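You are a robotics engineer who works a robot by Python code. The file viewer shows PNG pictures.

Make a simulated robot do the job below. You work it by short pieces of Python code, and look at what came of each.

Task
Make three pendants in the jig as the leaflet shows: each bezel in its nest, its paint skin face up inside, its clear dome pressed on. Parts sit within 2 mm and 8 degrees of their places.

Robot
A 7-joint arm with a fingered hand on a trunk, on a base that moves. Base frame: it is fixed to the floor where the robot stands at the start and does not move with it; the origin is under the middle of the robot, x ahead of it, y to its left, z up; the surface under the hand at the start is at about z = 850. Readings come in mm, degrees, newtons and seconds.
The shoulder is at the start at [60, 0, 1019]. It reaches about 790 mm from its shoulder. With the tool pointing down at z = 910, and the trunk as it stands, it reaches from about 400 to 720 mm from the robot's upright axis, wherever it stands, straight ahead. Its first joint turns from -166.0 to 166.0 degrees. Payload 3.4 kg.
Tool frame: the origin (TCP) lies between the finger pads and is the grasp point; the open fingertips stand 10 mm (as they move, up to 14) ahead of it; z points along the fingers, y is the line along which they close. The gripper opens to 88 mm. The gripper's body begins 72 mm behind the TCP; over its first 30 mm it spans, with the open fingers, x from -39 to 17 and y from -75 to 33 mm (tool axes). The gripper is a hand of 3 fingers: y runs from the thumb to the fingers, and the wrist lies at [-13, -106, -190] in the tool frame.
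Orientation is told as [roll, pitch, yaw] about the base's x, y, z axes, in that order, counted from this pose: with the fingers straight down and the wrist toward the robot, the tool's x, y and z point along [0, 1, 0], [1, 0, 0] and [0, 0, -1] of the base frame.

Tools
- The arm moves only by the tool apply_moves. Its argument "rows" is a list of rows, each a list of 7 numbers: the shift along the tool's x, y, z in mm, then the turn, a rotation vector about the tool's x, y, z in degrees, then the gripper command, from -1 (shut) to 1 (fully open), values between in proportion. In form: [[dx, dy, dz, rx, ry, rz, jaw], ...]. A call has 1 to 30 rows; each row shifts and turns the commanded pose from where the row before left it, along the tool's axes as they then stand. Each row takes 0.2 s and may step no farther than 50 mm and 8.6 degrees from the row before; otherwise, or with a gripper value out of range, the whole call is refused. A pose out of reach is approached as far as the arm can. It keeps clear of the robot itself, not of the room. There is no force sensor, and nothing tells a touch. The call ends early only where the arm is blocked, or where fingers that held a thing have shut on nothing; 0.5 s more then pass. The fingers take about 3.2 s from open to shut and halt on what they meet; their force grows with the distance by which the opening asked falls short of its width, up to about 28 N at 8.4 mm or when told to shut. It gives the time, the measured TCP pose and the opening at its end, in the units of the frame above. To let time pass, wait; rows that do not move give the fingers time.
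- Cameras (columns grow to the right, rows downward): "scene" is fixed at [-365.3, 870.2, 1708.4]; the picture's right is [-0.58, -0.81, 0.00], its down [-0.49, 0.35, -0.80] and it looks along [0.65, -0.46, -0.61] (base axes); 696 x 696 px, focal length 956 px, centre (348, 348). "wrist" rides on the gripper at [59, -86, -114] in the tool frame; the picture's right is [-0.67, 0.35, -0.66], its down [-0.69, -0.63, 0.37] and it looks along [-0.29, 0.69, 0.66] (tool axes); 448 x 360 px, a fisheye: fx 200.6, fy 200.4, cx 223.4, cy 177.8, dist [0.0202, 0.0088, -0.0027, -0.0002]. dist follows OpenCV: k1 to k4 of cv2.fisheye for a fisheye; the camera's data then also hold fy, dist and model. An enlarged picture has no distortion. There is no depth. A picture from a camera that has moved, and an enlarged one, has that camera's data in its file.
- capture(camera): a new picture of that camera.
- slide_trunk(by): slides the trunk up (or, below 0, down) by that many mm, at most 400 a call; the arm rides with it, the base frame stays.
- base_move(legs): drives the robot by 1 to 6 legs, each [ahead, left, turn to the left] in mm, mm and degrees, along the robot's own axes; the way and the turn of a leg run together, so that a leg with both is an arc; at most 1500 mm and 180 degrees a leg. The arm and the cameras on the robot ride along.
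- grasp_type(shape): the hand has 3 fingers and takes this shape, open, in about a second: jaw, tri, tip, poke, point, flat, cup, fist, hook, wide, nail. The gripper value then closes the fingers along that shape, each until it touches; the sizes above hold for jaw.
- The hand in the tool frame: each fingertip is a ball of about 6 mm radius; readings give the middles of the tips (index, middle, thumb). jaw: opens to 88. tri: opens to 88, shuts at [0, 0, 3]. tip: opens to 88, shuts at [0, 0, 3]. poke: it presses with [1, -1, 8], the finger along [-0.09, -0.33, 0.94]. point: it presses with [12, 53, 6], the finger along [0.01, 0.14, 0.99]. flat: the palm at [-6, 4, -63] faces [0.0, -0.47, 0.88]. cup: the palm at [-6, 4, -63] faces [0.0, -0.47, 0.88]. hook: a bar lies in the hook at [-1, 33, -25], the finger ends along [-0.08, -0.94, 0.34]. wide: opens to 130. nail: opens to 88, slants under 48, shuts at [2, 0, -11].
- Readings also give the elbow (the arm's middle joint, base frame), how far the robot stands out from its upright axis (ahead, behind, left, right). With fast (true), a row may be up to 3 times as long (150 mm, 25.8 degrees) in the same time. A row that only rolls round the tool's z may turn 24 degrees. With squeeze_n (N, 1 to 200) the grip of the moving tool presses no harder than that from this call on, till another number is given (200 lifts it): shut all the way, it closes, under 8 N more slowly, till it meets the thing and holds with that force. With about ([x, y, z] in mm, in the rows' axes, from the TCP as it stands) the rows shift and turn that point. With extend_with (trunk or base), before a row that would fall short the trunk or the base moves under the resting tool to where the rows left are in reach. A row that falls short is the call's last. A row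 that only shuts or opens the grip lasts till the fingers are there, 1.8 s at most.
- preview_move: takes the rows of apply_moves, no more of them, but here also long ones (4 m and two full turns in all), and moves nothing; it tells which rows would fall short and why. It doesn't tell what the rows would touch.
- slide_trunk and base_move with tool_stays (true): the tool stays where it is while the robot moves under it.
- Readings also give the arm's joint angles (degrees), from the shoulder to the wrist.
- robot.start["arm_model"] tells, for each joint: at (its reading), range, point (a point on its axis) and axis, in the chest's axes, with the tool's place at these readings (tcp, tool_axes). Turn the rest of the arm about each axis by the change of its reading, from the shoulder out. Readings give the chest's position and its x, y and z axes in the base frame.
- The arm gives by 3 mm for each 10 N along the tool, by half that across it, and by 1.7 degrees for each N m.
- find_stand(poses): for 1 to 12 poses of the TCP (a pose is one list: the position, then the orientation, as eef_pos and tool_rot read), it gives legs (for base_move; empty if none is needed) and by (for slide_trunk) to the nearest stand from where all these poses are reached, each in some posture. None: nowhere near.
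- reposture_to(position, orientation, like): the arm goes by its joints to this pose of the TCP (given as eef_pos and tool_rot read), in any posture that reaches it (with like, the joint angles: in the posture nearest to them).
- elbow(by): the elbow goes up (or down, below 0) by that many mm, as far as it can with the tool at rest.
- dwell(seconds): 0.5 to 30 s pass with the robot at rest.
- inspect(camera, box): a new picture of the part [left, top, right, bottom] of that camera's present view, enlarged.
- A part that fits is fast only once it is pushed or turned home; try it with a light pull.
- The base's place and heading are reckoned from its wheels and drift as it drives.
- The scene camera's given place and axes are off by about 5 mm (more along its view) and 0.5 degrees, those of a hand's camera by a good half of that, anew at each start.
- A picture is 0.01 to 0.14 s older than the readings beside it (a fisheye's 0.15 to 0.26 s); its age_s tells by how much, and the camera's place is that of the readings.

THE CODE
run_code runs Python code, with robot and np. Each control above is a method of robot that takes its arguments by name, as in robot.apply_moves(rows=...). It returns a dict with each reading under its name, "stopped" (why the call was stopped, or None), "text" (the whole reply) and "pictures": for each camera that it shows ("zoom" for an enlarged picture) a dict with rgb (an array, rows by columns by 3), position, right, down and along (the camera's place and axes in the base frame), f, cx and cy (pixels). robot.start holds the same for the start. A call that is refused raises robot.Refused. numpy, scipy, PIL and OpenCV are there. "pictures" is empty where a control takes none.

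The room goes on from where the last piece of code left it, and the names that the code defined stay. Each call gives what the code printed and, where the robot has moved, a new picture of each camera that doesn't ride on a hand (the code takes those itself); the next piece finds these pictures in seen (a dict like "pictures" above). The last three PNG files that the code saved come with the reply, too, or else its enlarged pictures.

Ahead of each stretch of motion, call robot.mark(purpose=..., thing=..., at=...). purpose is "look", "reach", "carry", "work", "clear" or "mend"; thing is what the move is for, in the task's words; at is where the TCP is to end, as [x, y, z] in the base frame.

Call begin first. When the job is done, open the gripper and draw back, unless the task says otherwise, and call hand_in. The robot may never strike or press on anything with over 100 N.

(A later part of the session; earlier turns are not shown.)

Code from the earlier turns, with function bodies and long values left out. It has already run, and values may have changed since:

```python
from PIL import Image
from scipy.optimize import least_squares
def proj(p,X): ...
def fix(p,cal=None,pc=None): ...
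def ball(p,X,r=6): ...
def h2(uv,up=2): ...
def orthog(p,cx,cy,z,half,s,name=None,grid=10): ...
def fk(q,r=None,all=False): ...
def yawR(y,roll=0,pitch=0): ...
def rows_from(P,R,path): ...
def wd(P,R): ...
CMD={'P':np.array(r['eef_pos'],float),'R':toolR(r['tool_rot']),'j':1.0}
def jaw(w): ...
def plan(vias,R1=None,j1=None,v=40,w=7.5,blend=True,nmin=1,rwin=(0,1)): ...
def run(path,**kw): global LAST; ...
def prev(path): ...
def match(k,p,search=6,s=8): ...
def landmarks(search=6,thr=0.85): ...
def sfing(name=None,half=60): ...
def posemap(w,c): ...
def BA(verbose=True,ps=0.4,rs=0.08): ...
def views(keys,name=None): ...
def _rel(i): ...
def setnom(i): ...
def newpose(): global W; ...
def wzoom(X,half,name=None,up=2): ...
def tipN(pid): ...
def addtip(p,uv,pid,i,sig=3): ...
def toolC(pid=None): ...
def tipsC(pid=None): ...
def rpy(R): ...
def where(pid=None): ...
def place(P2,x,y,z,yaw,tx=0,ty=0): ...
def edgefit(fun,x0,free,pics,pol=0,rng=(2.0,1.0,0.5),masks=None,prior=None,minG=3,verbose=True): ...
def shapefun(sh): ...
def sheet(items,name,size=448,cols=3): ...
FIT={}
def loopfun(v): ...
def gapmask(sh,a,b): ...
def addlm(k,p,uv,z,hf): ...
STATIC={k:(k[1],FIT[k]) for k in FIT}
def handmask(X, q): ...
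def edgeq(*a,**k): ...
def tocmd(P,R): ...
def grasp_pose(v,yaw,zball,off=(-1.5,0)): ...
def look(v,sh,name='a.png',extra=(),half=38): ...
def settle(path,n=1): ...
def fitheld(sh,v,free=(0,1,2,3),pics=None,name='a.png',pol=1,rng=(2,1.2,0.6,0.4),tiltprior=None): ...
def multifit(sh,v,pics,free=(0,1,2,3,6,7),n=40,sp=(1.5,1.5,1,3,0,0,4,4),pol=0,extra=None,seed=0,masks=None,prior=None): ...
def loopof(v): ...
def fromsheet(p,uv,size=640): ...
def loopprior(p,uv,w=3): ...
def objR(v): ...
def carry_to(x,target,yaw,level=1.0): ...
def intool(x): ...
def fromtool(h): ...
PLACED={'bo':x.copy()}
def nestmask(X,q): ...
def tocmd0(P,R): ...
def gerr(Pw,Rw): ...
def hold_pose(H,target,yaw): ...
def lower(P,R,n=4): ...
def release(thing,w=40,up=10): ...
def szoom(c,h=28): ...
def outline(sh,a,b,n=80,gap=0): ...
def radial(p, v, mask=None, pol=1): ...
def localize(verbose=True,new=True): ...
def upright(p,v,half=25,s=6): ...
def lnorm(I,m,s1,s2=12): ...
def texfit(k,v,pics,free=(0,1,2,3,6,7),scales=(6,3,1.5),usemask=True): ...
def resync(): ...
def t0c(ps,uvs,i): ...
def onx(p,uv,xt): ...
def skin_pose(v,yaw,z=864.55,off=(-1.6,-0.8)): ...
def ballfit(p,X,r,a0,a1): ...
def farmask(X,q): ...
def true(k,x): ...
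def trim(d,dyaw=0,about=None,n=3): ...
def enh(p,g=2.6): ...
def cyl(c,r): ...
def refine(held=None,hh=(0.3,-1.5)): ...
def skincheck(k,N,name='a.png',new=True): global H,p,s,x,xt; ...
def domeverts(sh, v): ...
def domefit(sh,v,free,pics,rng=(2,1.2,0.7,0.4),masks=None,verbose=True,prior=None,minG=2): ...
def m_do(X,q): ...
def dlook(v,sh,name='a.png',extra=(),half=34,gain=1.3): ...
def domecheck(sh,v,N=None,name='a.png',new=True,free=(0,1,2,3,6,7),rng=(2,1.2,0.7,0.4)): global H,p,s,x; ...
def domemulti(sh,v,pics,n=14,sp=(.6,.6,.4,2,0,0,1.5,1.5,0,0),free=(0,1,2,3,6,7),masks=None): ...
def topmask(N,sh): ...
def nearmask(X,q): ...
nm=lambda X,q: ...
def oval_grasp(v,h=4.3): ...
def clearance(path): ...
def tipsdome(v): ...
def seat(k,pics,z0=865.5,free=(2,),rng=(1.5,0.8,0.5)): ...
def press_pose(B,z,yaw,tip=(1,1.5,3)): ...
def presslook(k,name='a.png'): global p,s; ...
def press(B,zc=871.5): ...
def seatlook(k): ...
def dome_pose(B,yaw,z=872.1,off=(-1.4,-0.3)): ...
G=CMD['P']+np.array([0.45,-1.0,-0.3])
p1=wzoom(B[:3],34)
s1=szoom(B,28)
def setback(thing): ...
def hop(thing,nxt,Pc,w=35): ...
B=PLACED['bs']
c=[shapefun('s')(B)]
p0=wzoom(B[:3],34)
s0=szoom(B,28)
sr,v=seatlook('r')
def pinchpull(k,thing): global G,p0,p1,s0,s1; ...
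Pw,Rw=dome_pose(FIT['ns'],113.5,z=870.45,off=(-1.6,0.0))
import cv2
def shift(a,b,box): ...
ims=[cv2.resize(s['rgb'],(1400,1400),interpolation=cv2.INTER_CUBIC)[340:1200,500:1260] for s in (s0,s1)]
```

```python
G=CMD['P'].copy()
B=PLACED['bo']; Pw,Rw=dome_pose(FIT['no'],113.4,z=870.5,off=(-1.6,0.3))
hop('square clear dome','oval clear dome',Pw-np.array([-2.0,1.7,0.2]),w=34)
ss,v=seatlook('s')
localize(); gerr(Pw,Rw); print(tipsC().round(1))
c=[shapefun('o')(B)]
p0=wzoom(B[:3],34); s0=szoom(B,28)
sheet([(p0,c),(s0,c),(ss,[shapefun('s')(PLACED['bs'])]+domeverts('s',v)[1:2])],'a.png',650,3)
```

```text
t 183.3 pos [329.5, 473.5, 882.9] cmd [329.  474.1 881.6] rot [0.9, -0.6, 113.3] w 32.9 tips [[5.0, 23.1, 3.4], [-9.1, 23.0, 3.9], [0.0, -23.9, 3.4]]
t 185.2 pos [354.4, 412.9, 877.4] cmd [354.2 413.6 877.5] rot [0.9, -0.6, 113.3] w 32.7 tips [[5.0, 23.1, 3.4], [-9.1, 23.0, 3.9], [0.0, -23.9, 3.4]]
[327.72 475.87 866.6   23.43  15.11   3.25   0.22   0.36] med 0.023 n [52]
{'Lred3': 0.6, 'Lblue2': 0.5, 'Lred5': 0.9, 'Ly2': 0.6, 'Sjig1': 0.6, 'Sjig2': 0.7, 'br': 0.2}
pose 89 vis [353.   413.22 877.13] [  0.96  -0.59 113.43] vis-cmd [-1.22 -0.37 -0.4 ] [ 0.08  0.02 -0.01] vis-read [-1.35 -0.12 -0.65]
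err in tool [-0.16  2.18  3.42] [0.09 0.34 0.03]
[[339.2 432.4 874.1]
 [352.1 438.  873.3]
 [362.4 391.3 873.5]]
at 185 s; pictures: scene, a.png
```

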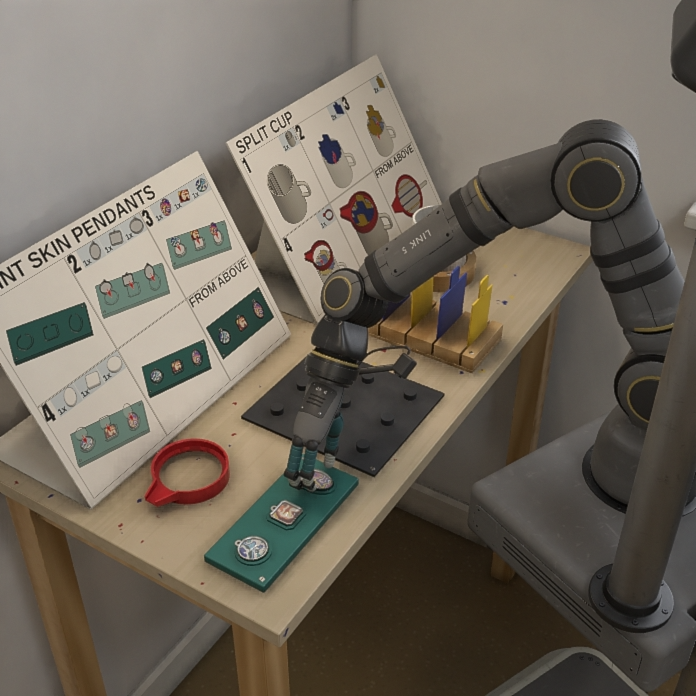

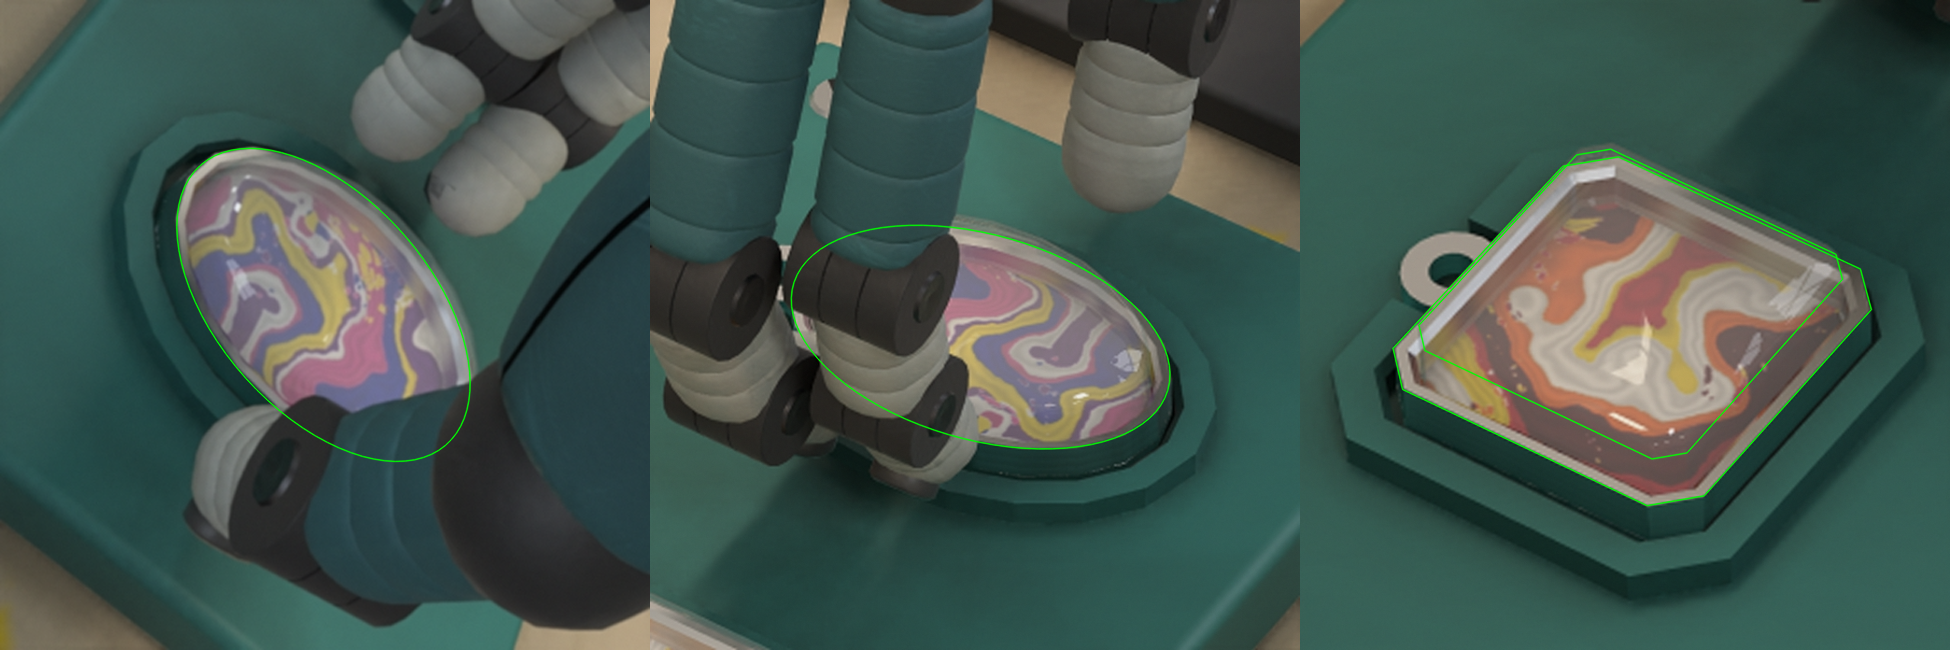

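```python
STATIC.pop('bo',None)
Pw,Rw=dome_pose(FIT['no'],113.4,z=870.6,off=(-1.6,0.0))
G,R=tocmd(Pw,Rw); R=CMD['R']
run(lower(G,R,2)+[(G,R,CMD['j'])])
localize(); gerr(Pw,Rw); print(tipsC().round(1))
```

```text
t 186.3 pos [353.2, 415.0, 874.8] cmd [353.3 415.9 874.2] rot [0.9, -0.6, 113.3] w 32.7 tips [[5.0, 23.1, 3.4], [-9.1, 23.0, 3.9], [0.0, -23.9, 3.4]]
{'Lred3': 0.4, 'Lblue2': 1.0, 'Lred5': 0.8, 'Ly2': 0.4, 'Sjig1': 0.3, 'Sjig2': 0.7, 'br': 0.3}
pose 90 vis [351.57 416.48 873.88] [  0.98  -0.57 113.44] vis-cmd [-1.75  0.54 -0.35] [0.06 0.03 0.  ] vis-read [-0.71  0.67 -1.27]
err in tool [-0.13 -1.05  0.03] [0.07 0.32 0.05]
[[337.7 435.7 870.8]
 [350.7 441.2 870.1]
 [361.  394.6 870.2]]
at 186 s; pictures: scene, 2176_zoom.png, 2177_zoom.png, 2178_zoom.png
```

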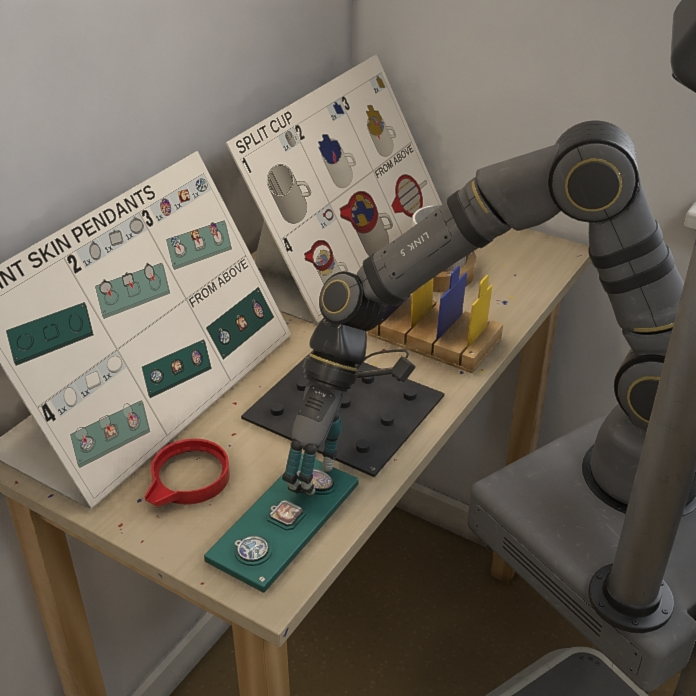

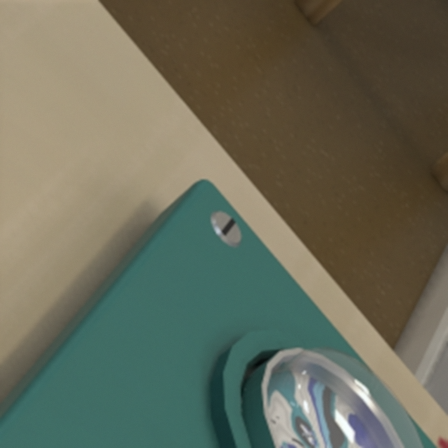

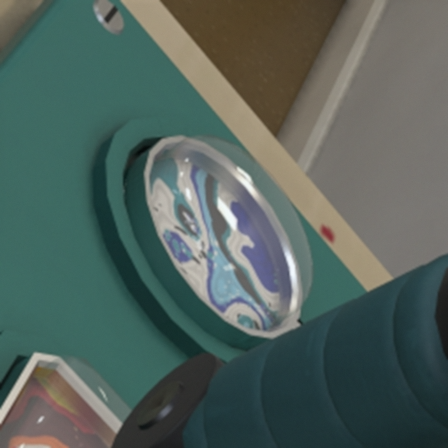

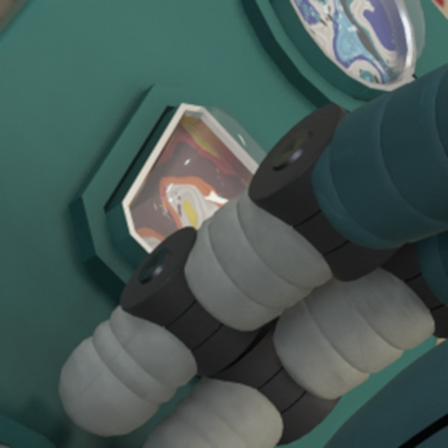

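```python
G=G+np.array([0.25,-0.55,0])
run([(G,R,-1.0)]*4,squeeze_n=4)
localize(); gerr(Pw,Rw); print(tipsC().round(1))
p0=wzoom(B[:3],34); s0=szoom(B,28)
robot.mark(purpose='work',thing='oval clear dome',at=(G+[0,0,2.0]).round(1).tolist())
run([(G+[0,0,z],R,-1.0) for z in (0.5,1.0,1.5,2.0,2.0,2.0)])
localize(); print(tipsC().round(1))
p1=wzoom(B[:3],34); s1=szoom(B,28)
sheet([(p0,c),(s0,c),(p1,c),(s1,c)],'a.png',700,2)
```

```text
t 188.1 pos [353.5, 415.0, 875.3] cmd [353.6 415.4 874.2] rot [0.9, -0.6, 113.3] w 18.8 tips [[4.8, 15.2, 3.7], [-8.0, 15.3, 3.2], [0.1, -18.4, 3.5]]
{'Lred3': 0.6, 'Lblue2': 0.4, 'Lred5': 0.7, 'Ly2': 0.7, 'Sjig1': 1.9, 'Sjig2': 0.6, 'br': 0.3}
pose 91 vis [351.76 416.41 874.43] [  0.92  -0.63 113.45] vis-cmd [-1.81  1.02  0.2 ] [ 0.13 -0.    0.01] vis-read [-0.82  0.67 -1.25]
err in tool [ 0.01 -0.92  0.58] [0.13 0.38 0.06]
[[341.2 428.5 871. ]
 [352.9 433.6 871.3]
 [358.9 399.5 870.7]]
t 189.4 pos [352.0, 415.5, 877.9] cmd [353.6 415.4 876.2] rot [0.9, -0.6, 113.3] w 18.8 tips [[4.8, 13.9, 3.3], [-8.0, 15.3, 3.2], [0.1, -18.4, 3.5]]
{'Lred3': 0.5, 'Lblue2': 0.7, 'Lred5': 1.0, 'Ly2': 0.5, 'Sjig1': 2.1, 'Sjig2': 0.9, 'br': 0.4}
pose 92 vis [352.15 416.3  875.98] [  0.96  -0.57 113.41] vis-cmd [-1.41  0.91 -0.25] [ 0.06  0.02 -0.02] vis-read [ 0.44  0.58 -1.37]
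[[342.2 427.2 872.9]
 [353.4 433.5 872.8]
 [359.3 399.4 872.3]]
at 189 s; pictures: scene, a.png
```

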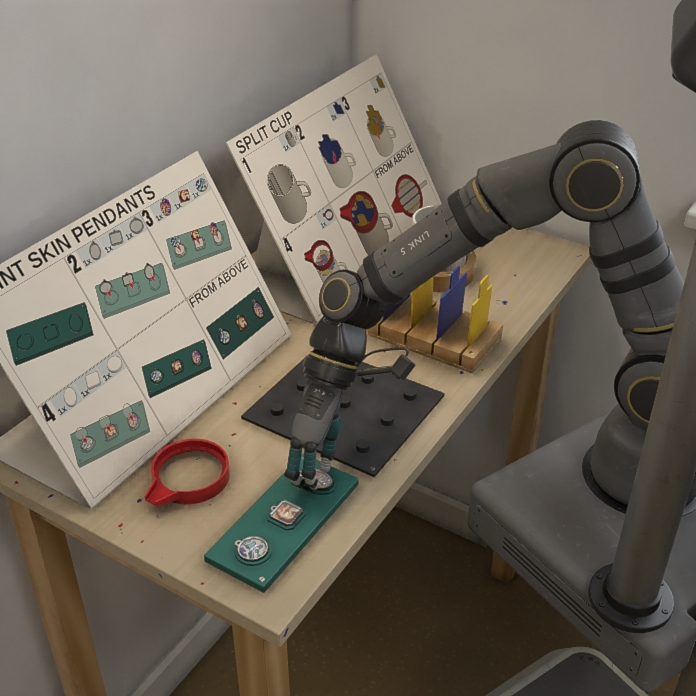

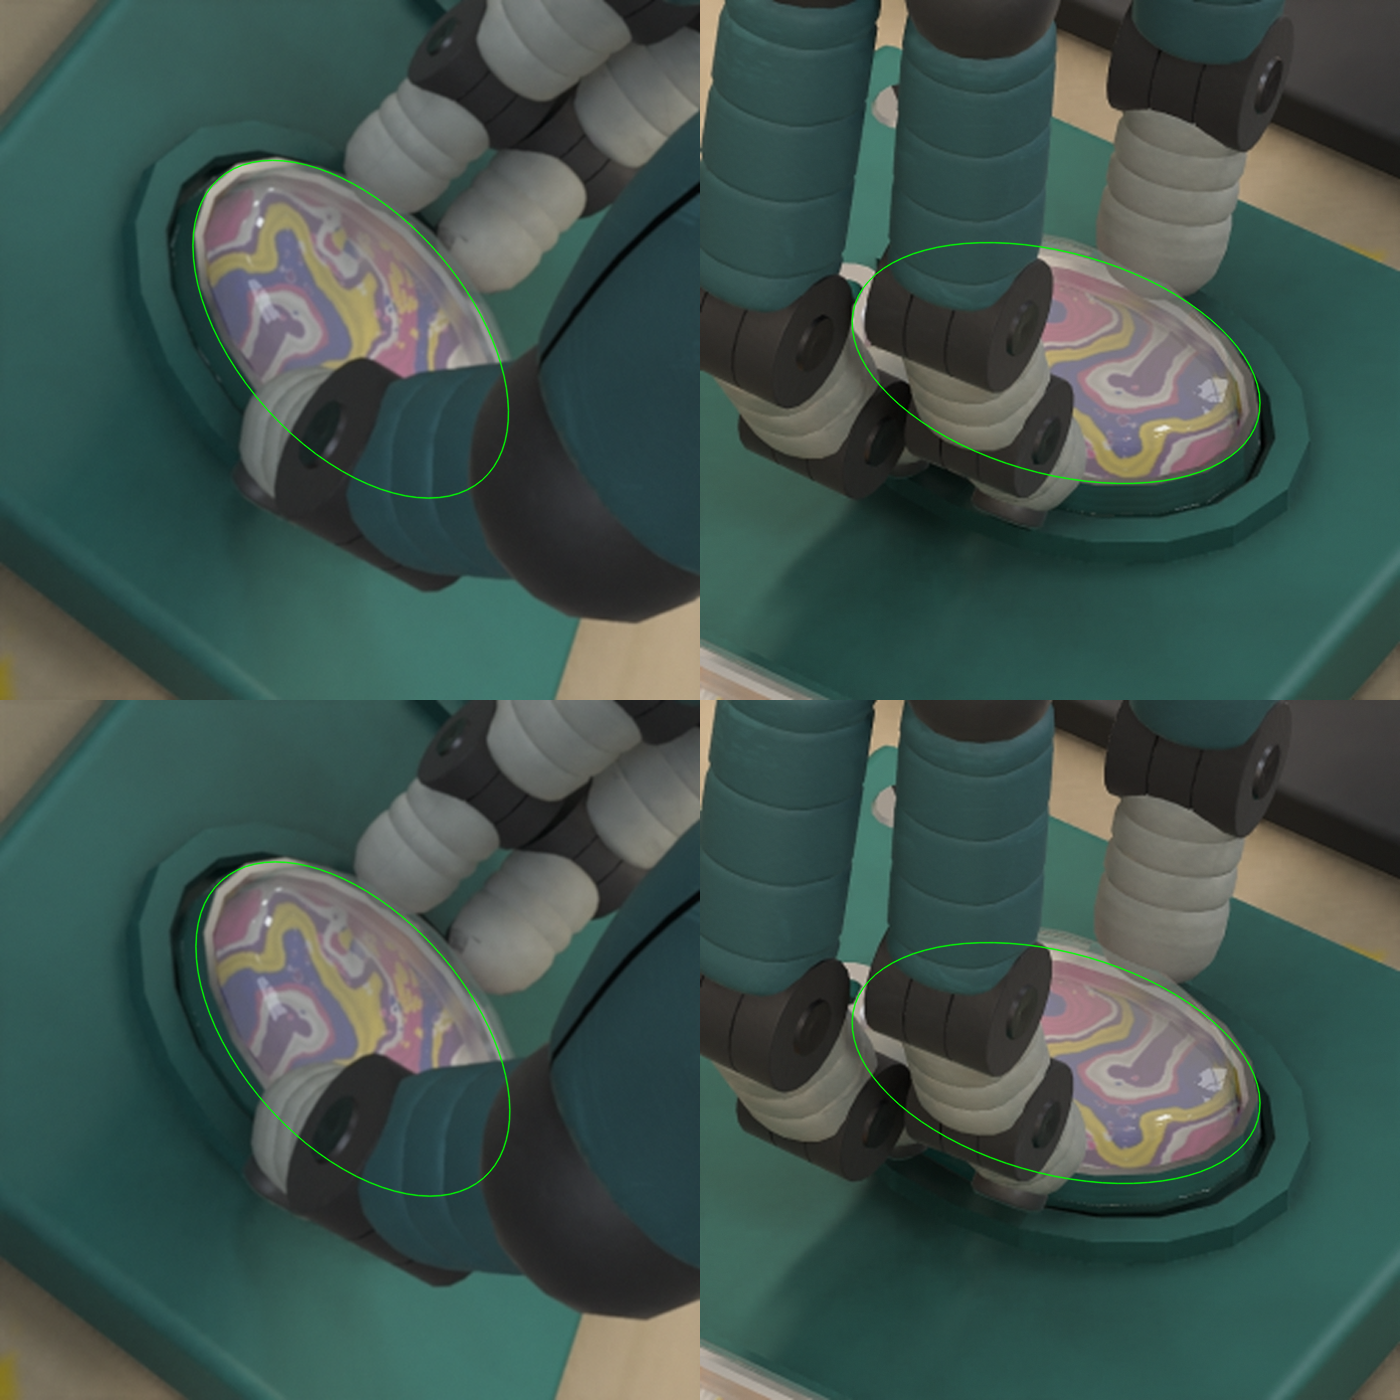

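```python
setback('oval pendant')
E=np.array([335,400,1010.]); R=CMD['R']
robot.mark(purpose='clear',thing='oval pendant',at=E.tolist())
path=[(G,R,jaw(34)),(G+[0,0,2],R,jaw(34)),(G+[0,0,7],R,jaw(36))]
sv=dict(CMD); CMD.update(P=path[-1][0],j=path[-1][2]); path+=plan([G+[0,0,60],E],R,1.0,v=26); CMD.update(sv)
path=settle(path,3)
r=robot.preview_move(rows=rows_from(CMD['P'],CMD['R'],path)); print(r['text'])
```

```text
t 190.1 pos [352.8, 415.7, 875.9] cmd [353.6 415.4 874.2] rot [0.9, -0.6, 113.3] w 18.8 tips [[4.8, 13.9, 3.3], [-8.0, 15.3, 3.2], [0.1, -18.4, 3.5]]
every row is in reach
fingertips at the last pose, as now bent (base frame): [[324.0, 411.0, 1007.0], [337.0, 418.0, 1008.0], [342.0, 384.0, 1008.0]]
at 190 s; pictures: scene
```

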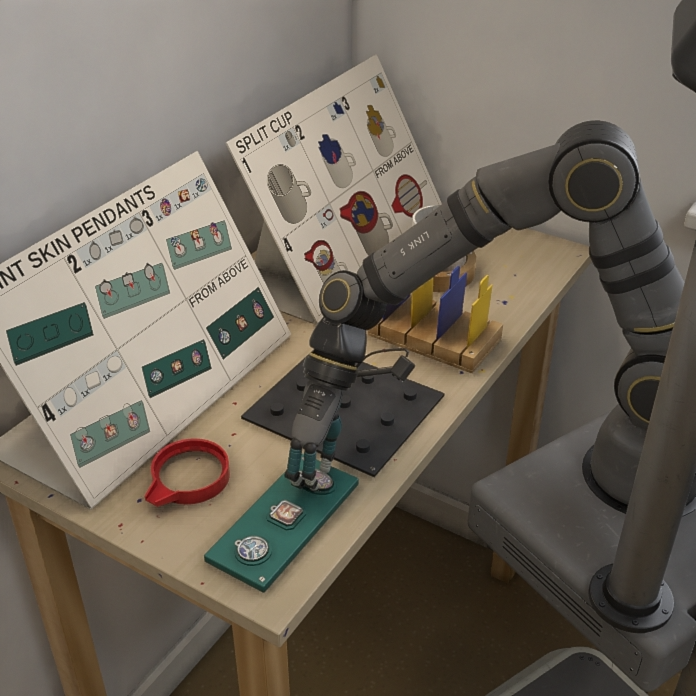

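```python
run(path)
localize()
items=[]
for k in 'osr':
    s,v=seatlook(k); Bk=PLACED['b'+k]; N=FIT['n'+k]
    print(k,'off',np.round(Bk[:2]-N[:2],2),'yaw',round(Bk[3]-22.95,1))
    items.append((s,domeverts(k,v)[1:2]))
for k in 'osr':
    p=wzoom(PLACED['b'+k][:3],34)
    if p is not None: items.append((p,[]))
sheet(items,'a.png',600,3)
L=robot.inspect(camera='scene',box=[130,270,280,420])['pictures']['zoom']; J=robot.inspect(camera='scene',box=[205,445,360,600])['pictures']['zoom']
sheet([(L,[]),(J,[])],'b.png',900,2)
a=robot.start['pictures']['scene']['rgb']; b=robot.capture(camera='scene')['pictures']['scene']['rgb']
Image.fromarray(np.hstack([a,b])).save('c.png')
```

```text
t 194.1 pos [335.1, 400.0, 1010.4] cmd [ 335.  400. 1010.] rot [0.8, -0.6, 113.3] w 82.2 tips [[4.7, 47.6, 3.1], [-9.5, 49.5, 4.7], [0.1, -49.9, 1.7]]
{'Lred2': 0.2, 'Lred3': 0.5, 'Lblue2': 0.9, 'Lred5': 0.3, 'Lred6': 0.5, 'Ly2': 0.1, 'no': 0.6, 'ns': 0.2, 'nr': 0.5, 'Sjig2': 0.5, 'br': 0.7, 'bs': 0.8}
pose 93 vis [ 334.22  399.73 1009.21] [  0.86  -0.61 113.41] vis-cmd [-0.78 -0.27 -0.79] [ 0.14 -0.06 -0.02] vis-read [-0.34 -0.36 -1.28]
[354.01 416.12 866.6   23.77  21.96  14.51   0.24   0.25] med 0.045 n [52]
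o off [ 0.52 -0.08] yaw 0.8
[327.71 475.86 866.6   23.44  15.11   3.25   0.22   0.36] med 0.02 n [52]
s off [-0.32 -0.41] yaw 0.5
[302.94 536.53 866.6   25.5   16.95  17.     0.09   0.08] med 0.041 n [50]
r off [0.33 0.2 ] yaw 2.6
at 194 s; pictures: scene, a.png, b.png, c.png
```

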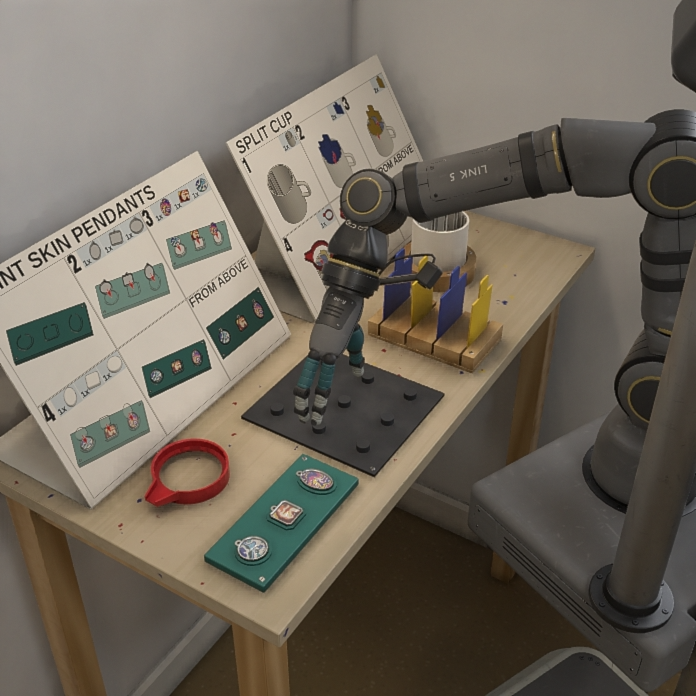

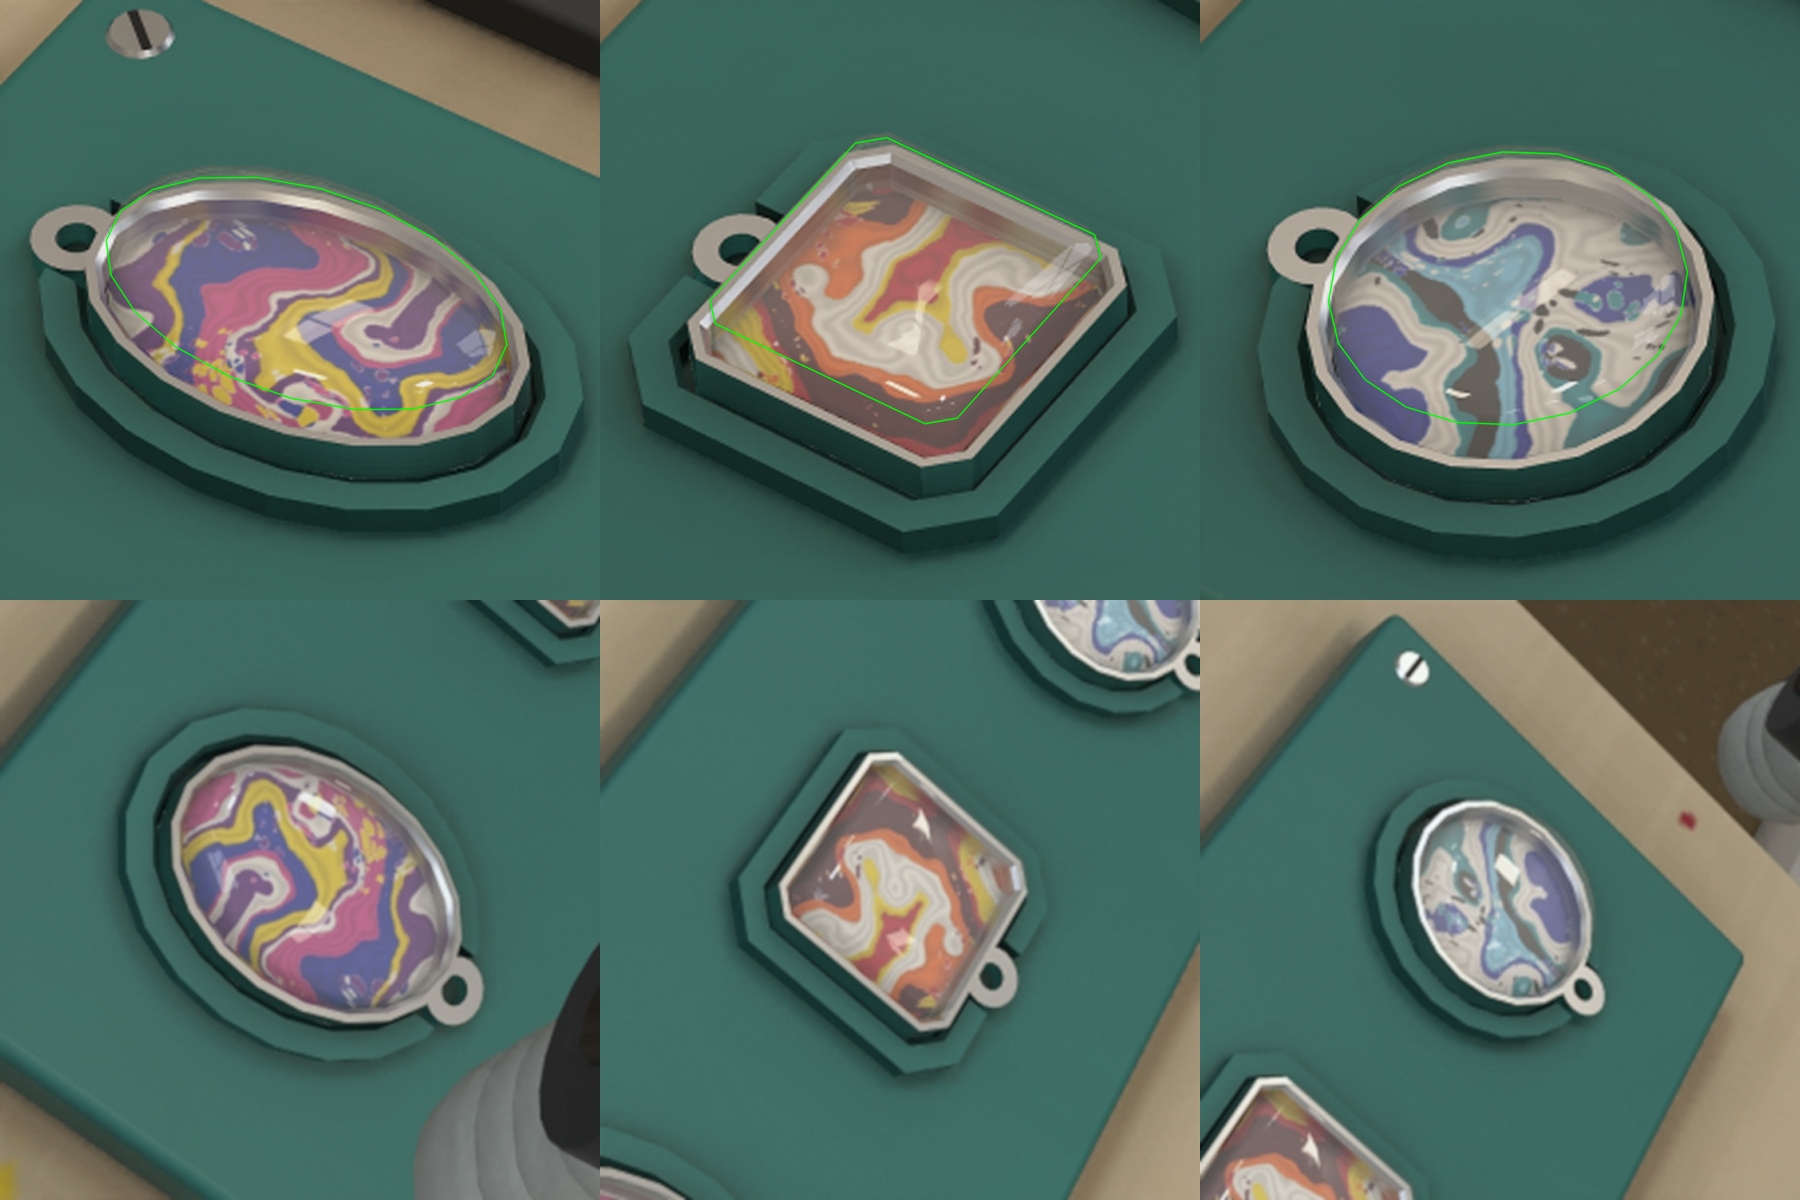

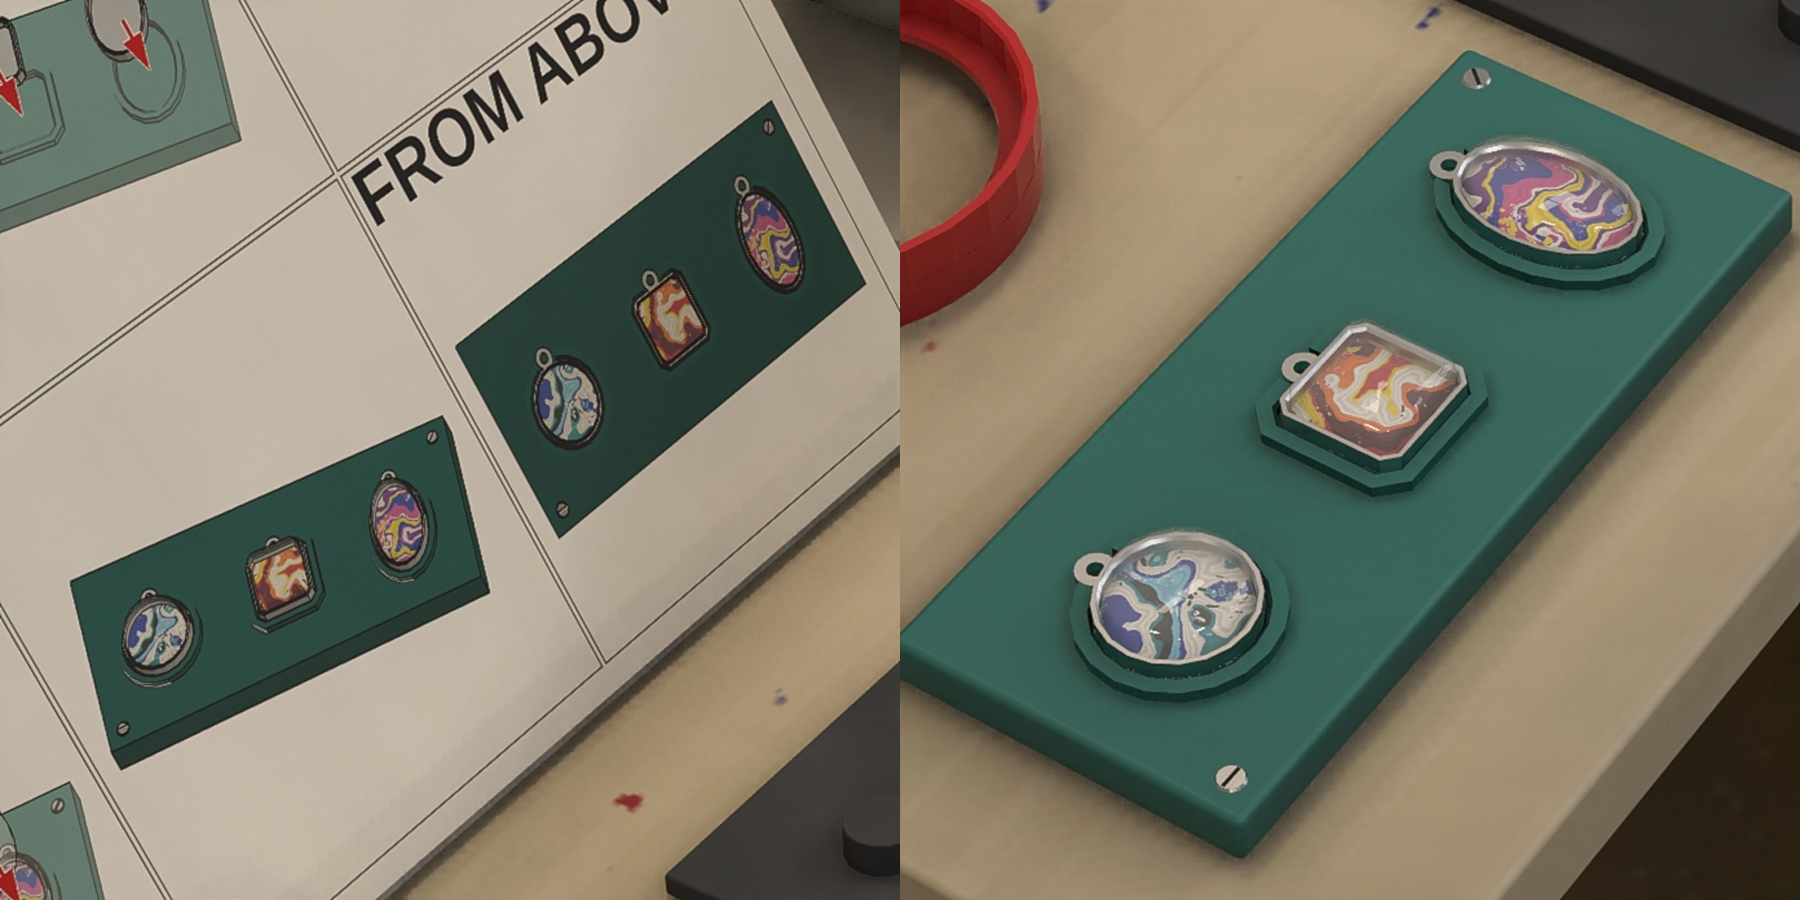

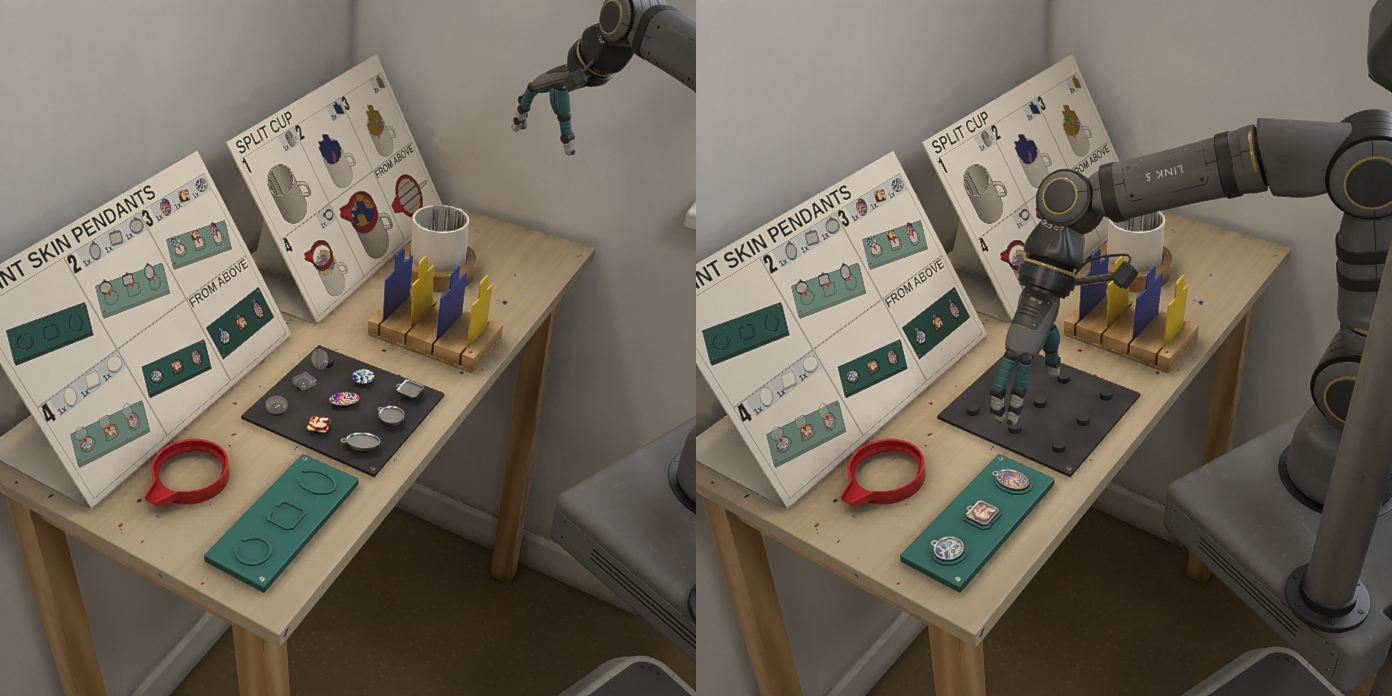

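```python
for k,(s,_),uv in zip('osr',items[:3],[(76,238),(141,250),(116,246)]):
    q=fix(s); u=np.array(uv)*s['rgb'].shape[0]/600; Bk=PLACED['b'+k]
    for z in (865.5,866.0,866.6):
        x=least_squares(lambda x: proj(q,np.r_[x,z])[0]-u,Bk[:2]).x; d=x-Bk[:2]
        print(k,z,round(np.degrees(np.arctan2(d[1],d[0])),1),round(np.linalg.norm(d),1),'fit',round(Bk[3],1))
```

```text
o 865.5 28.6 23.7 fit 23.8
o 866.0 29.7 23.5 fit 23.8
o 866.6 31.0 23.2 fit 23.8
s 865.5 29.0 16.6 fit 23.4
s 866.0 30.4 16.4 fit 23.4
s 866.6 32.2 16.1 fit 23.4
r 865.5 29.8 18.8 fit 25.5
r 866.0 30.9 18.6 fit 25.5
r 866.6 32.3 18.3 fit 25.5
at 194 s; pictures: none, as the robot has not moved
```

Request:
hand_in()

```text
Handed in.
```

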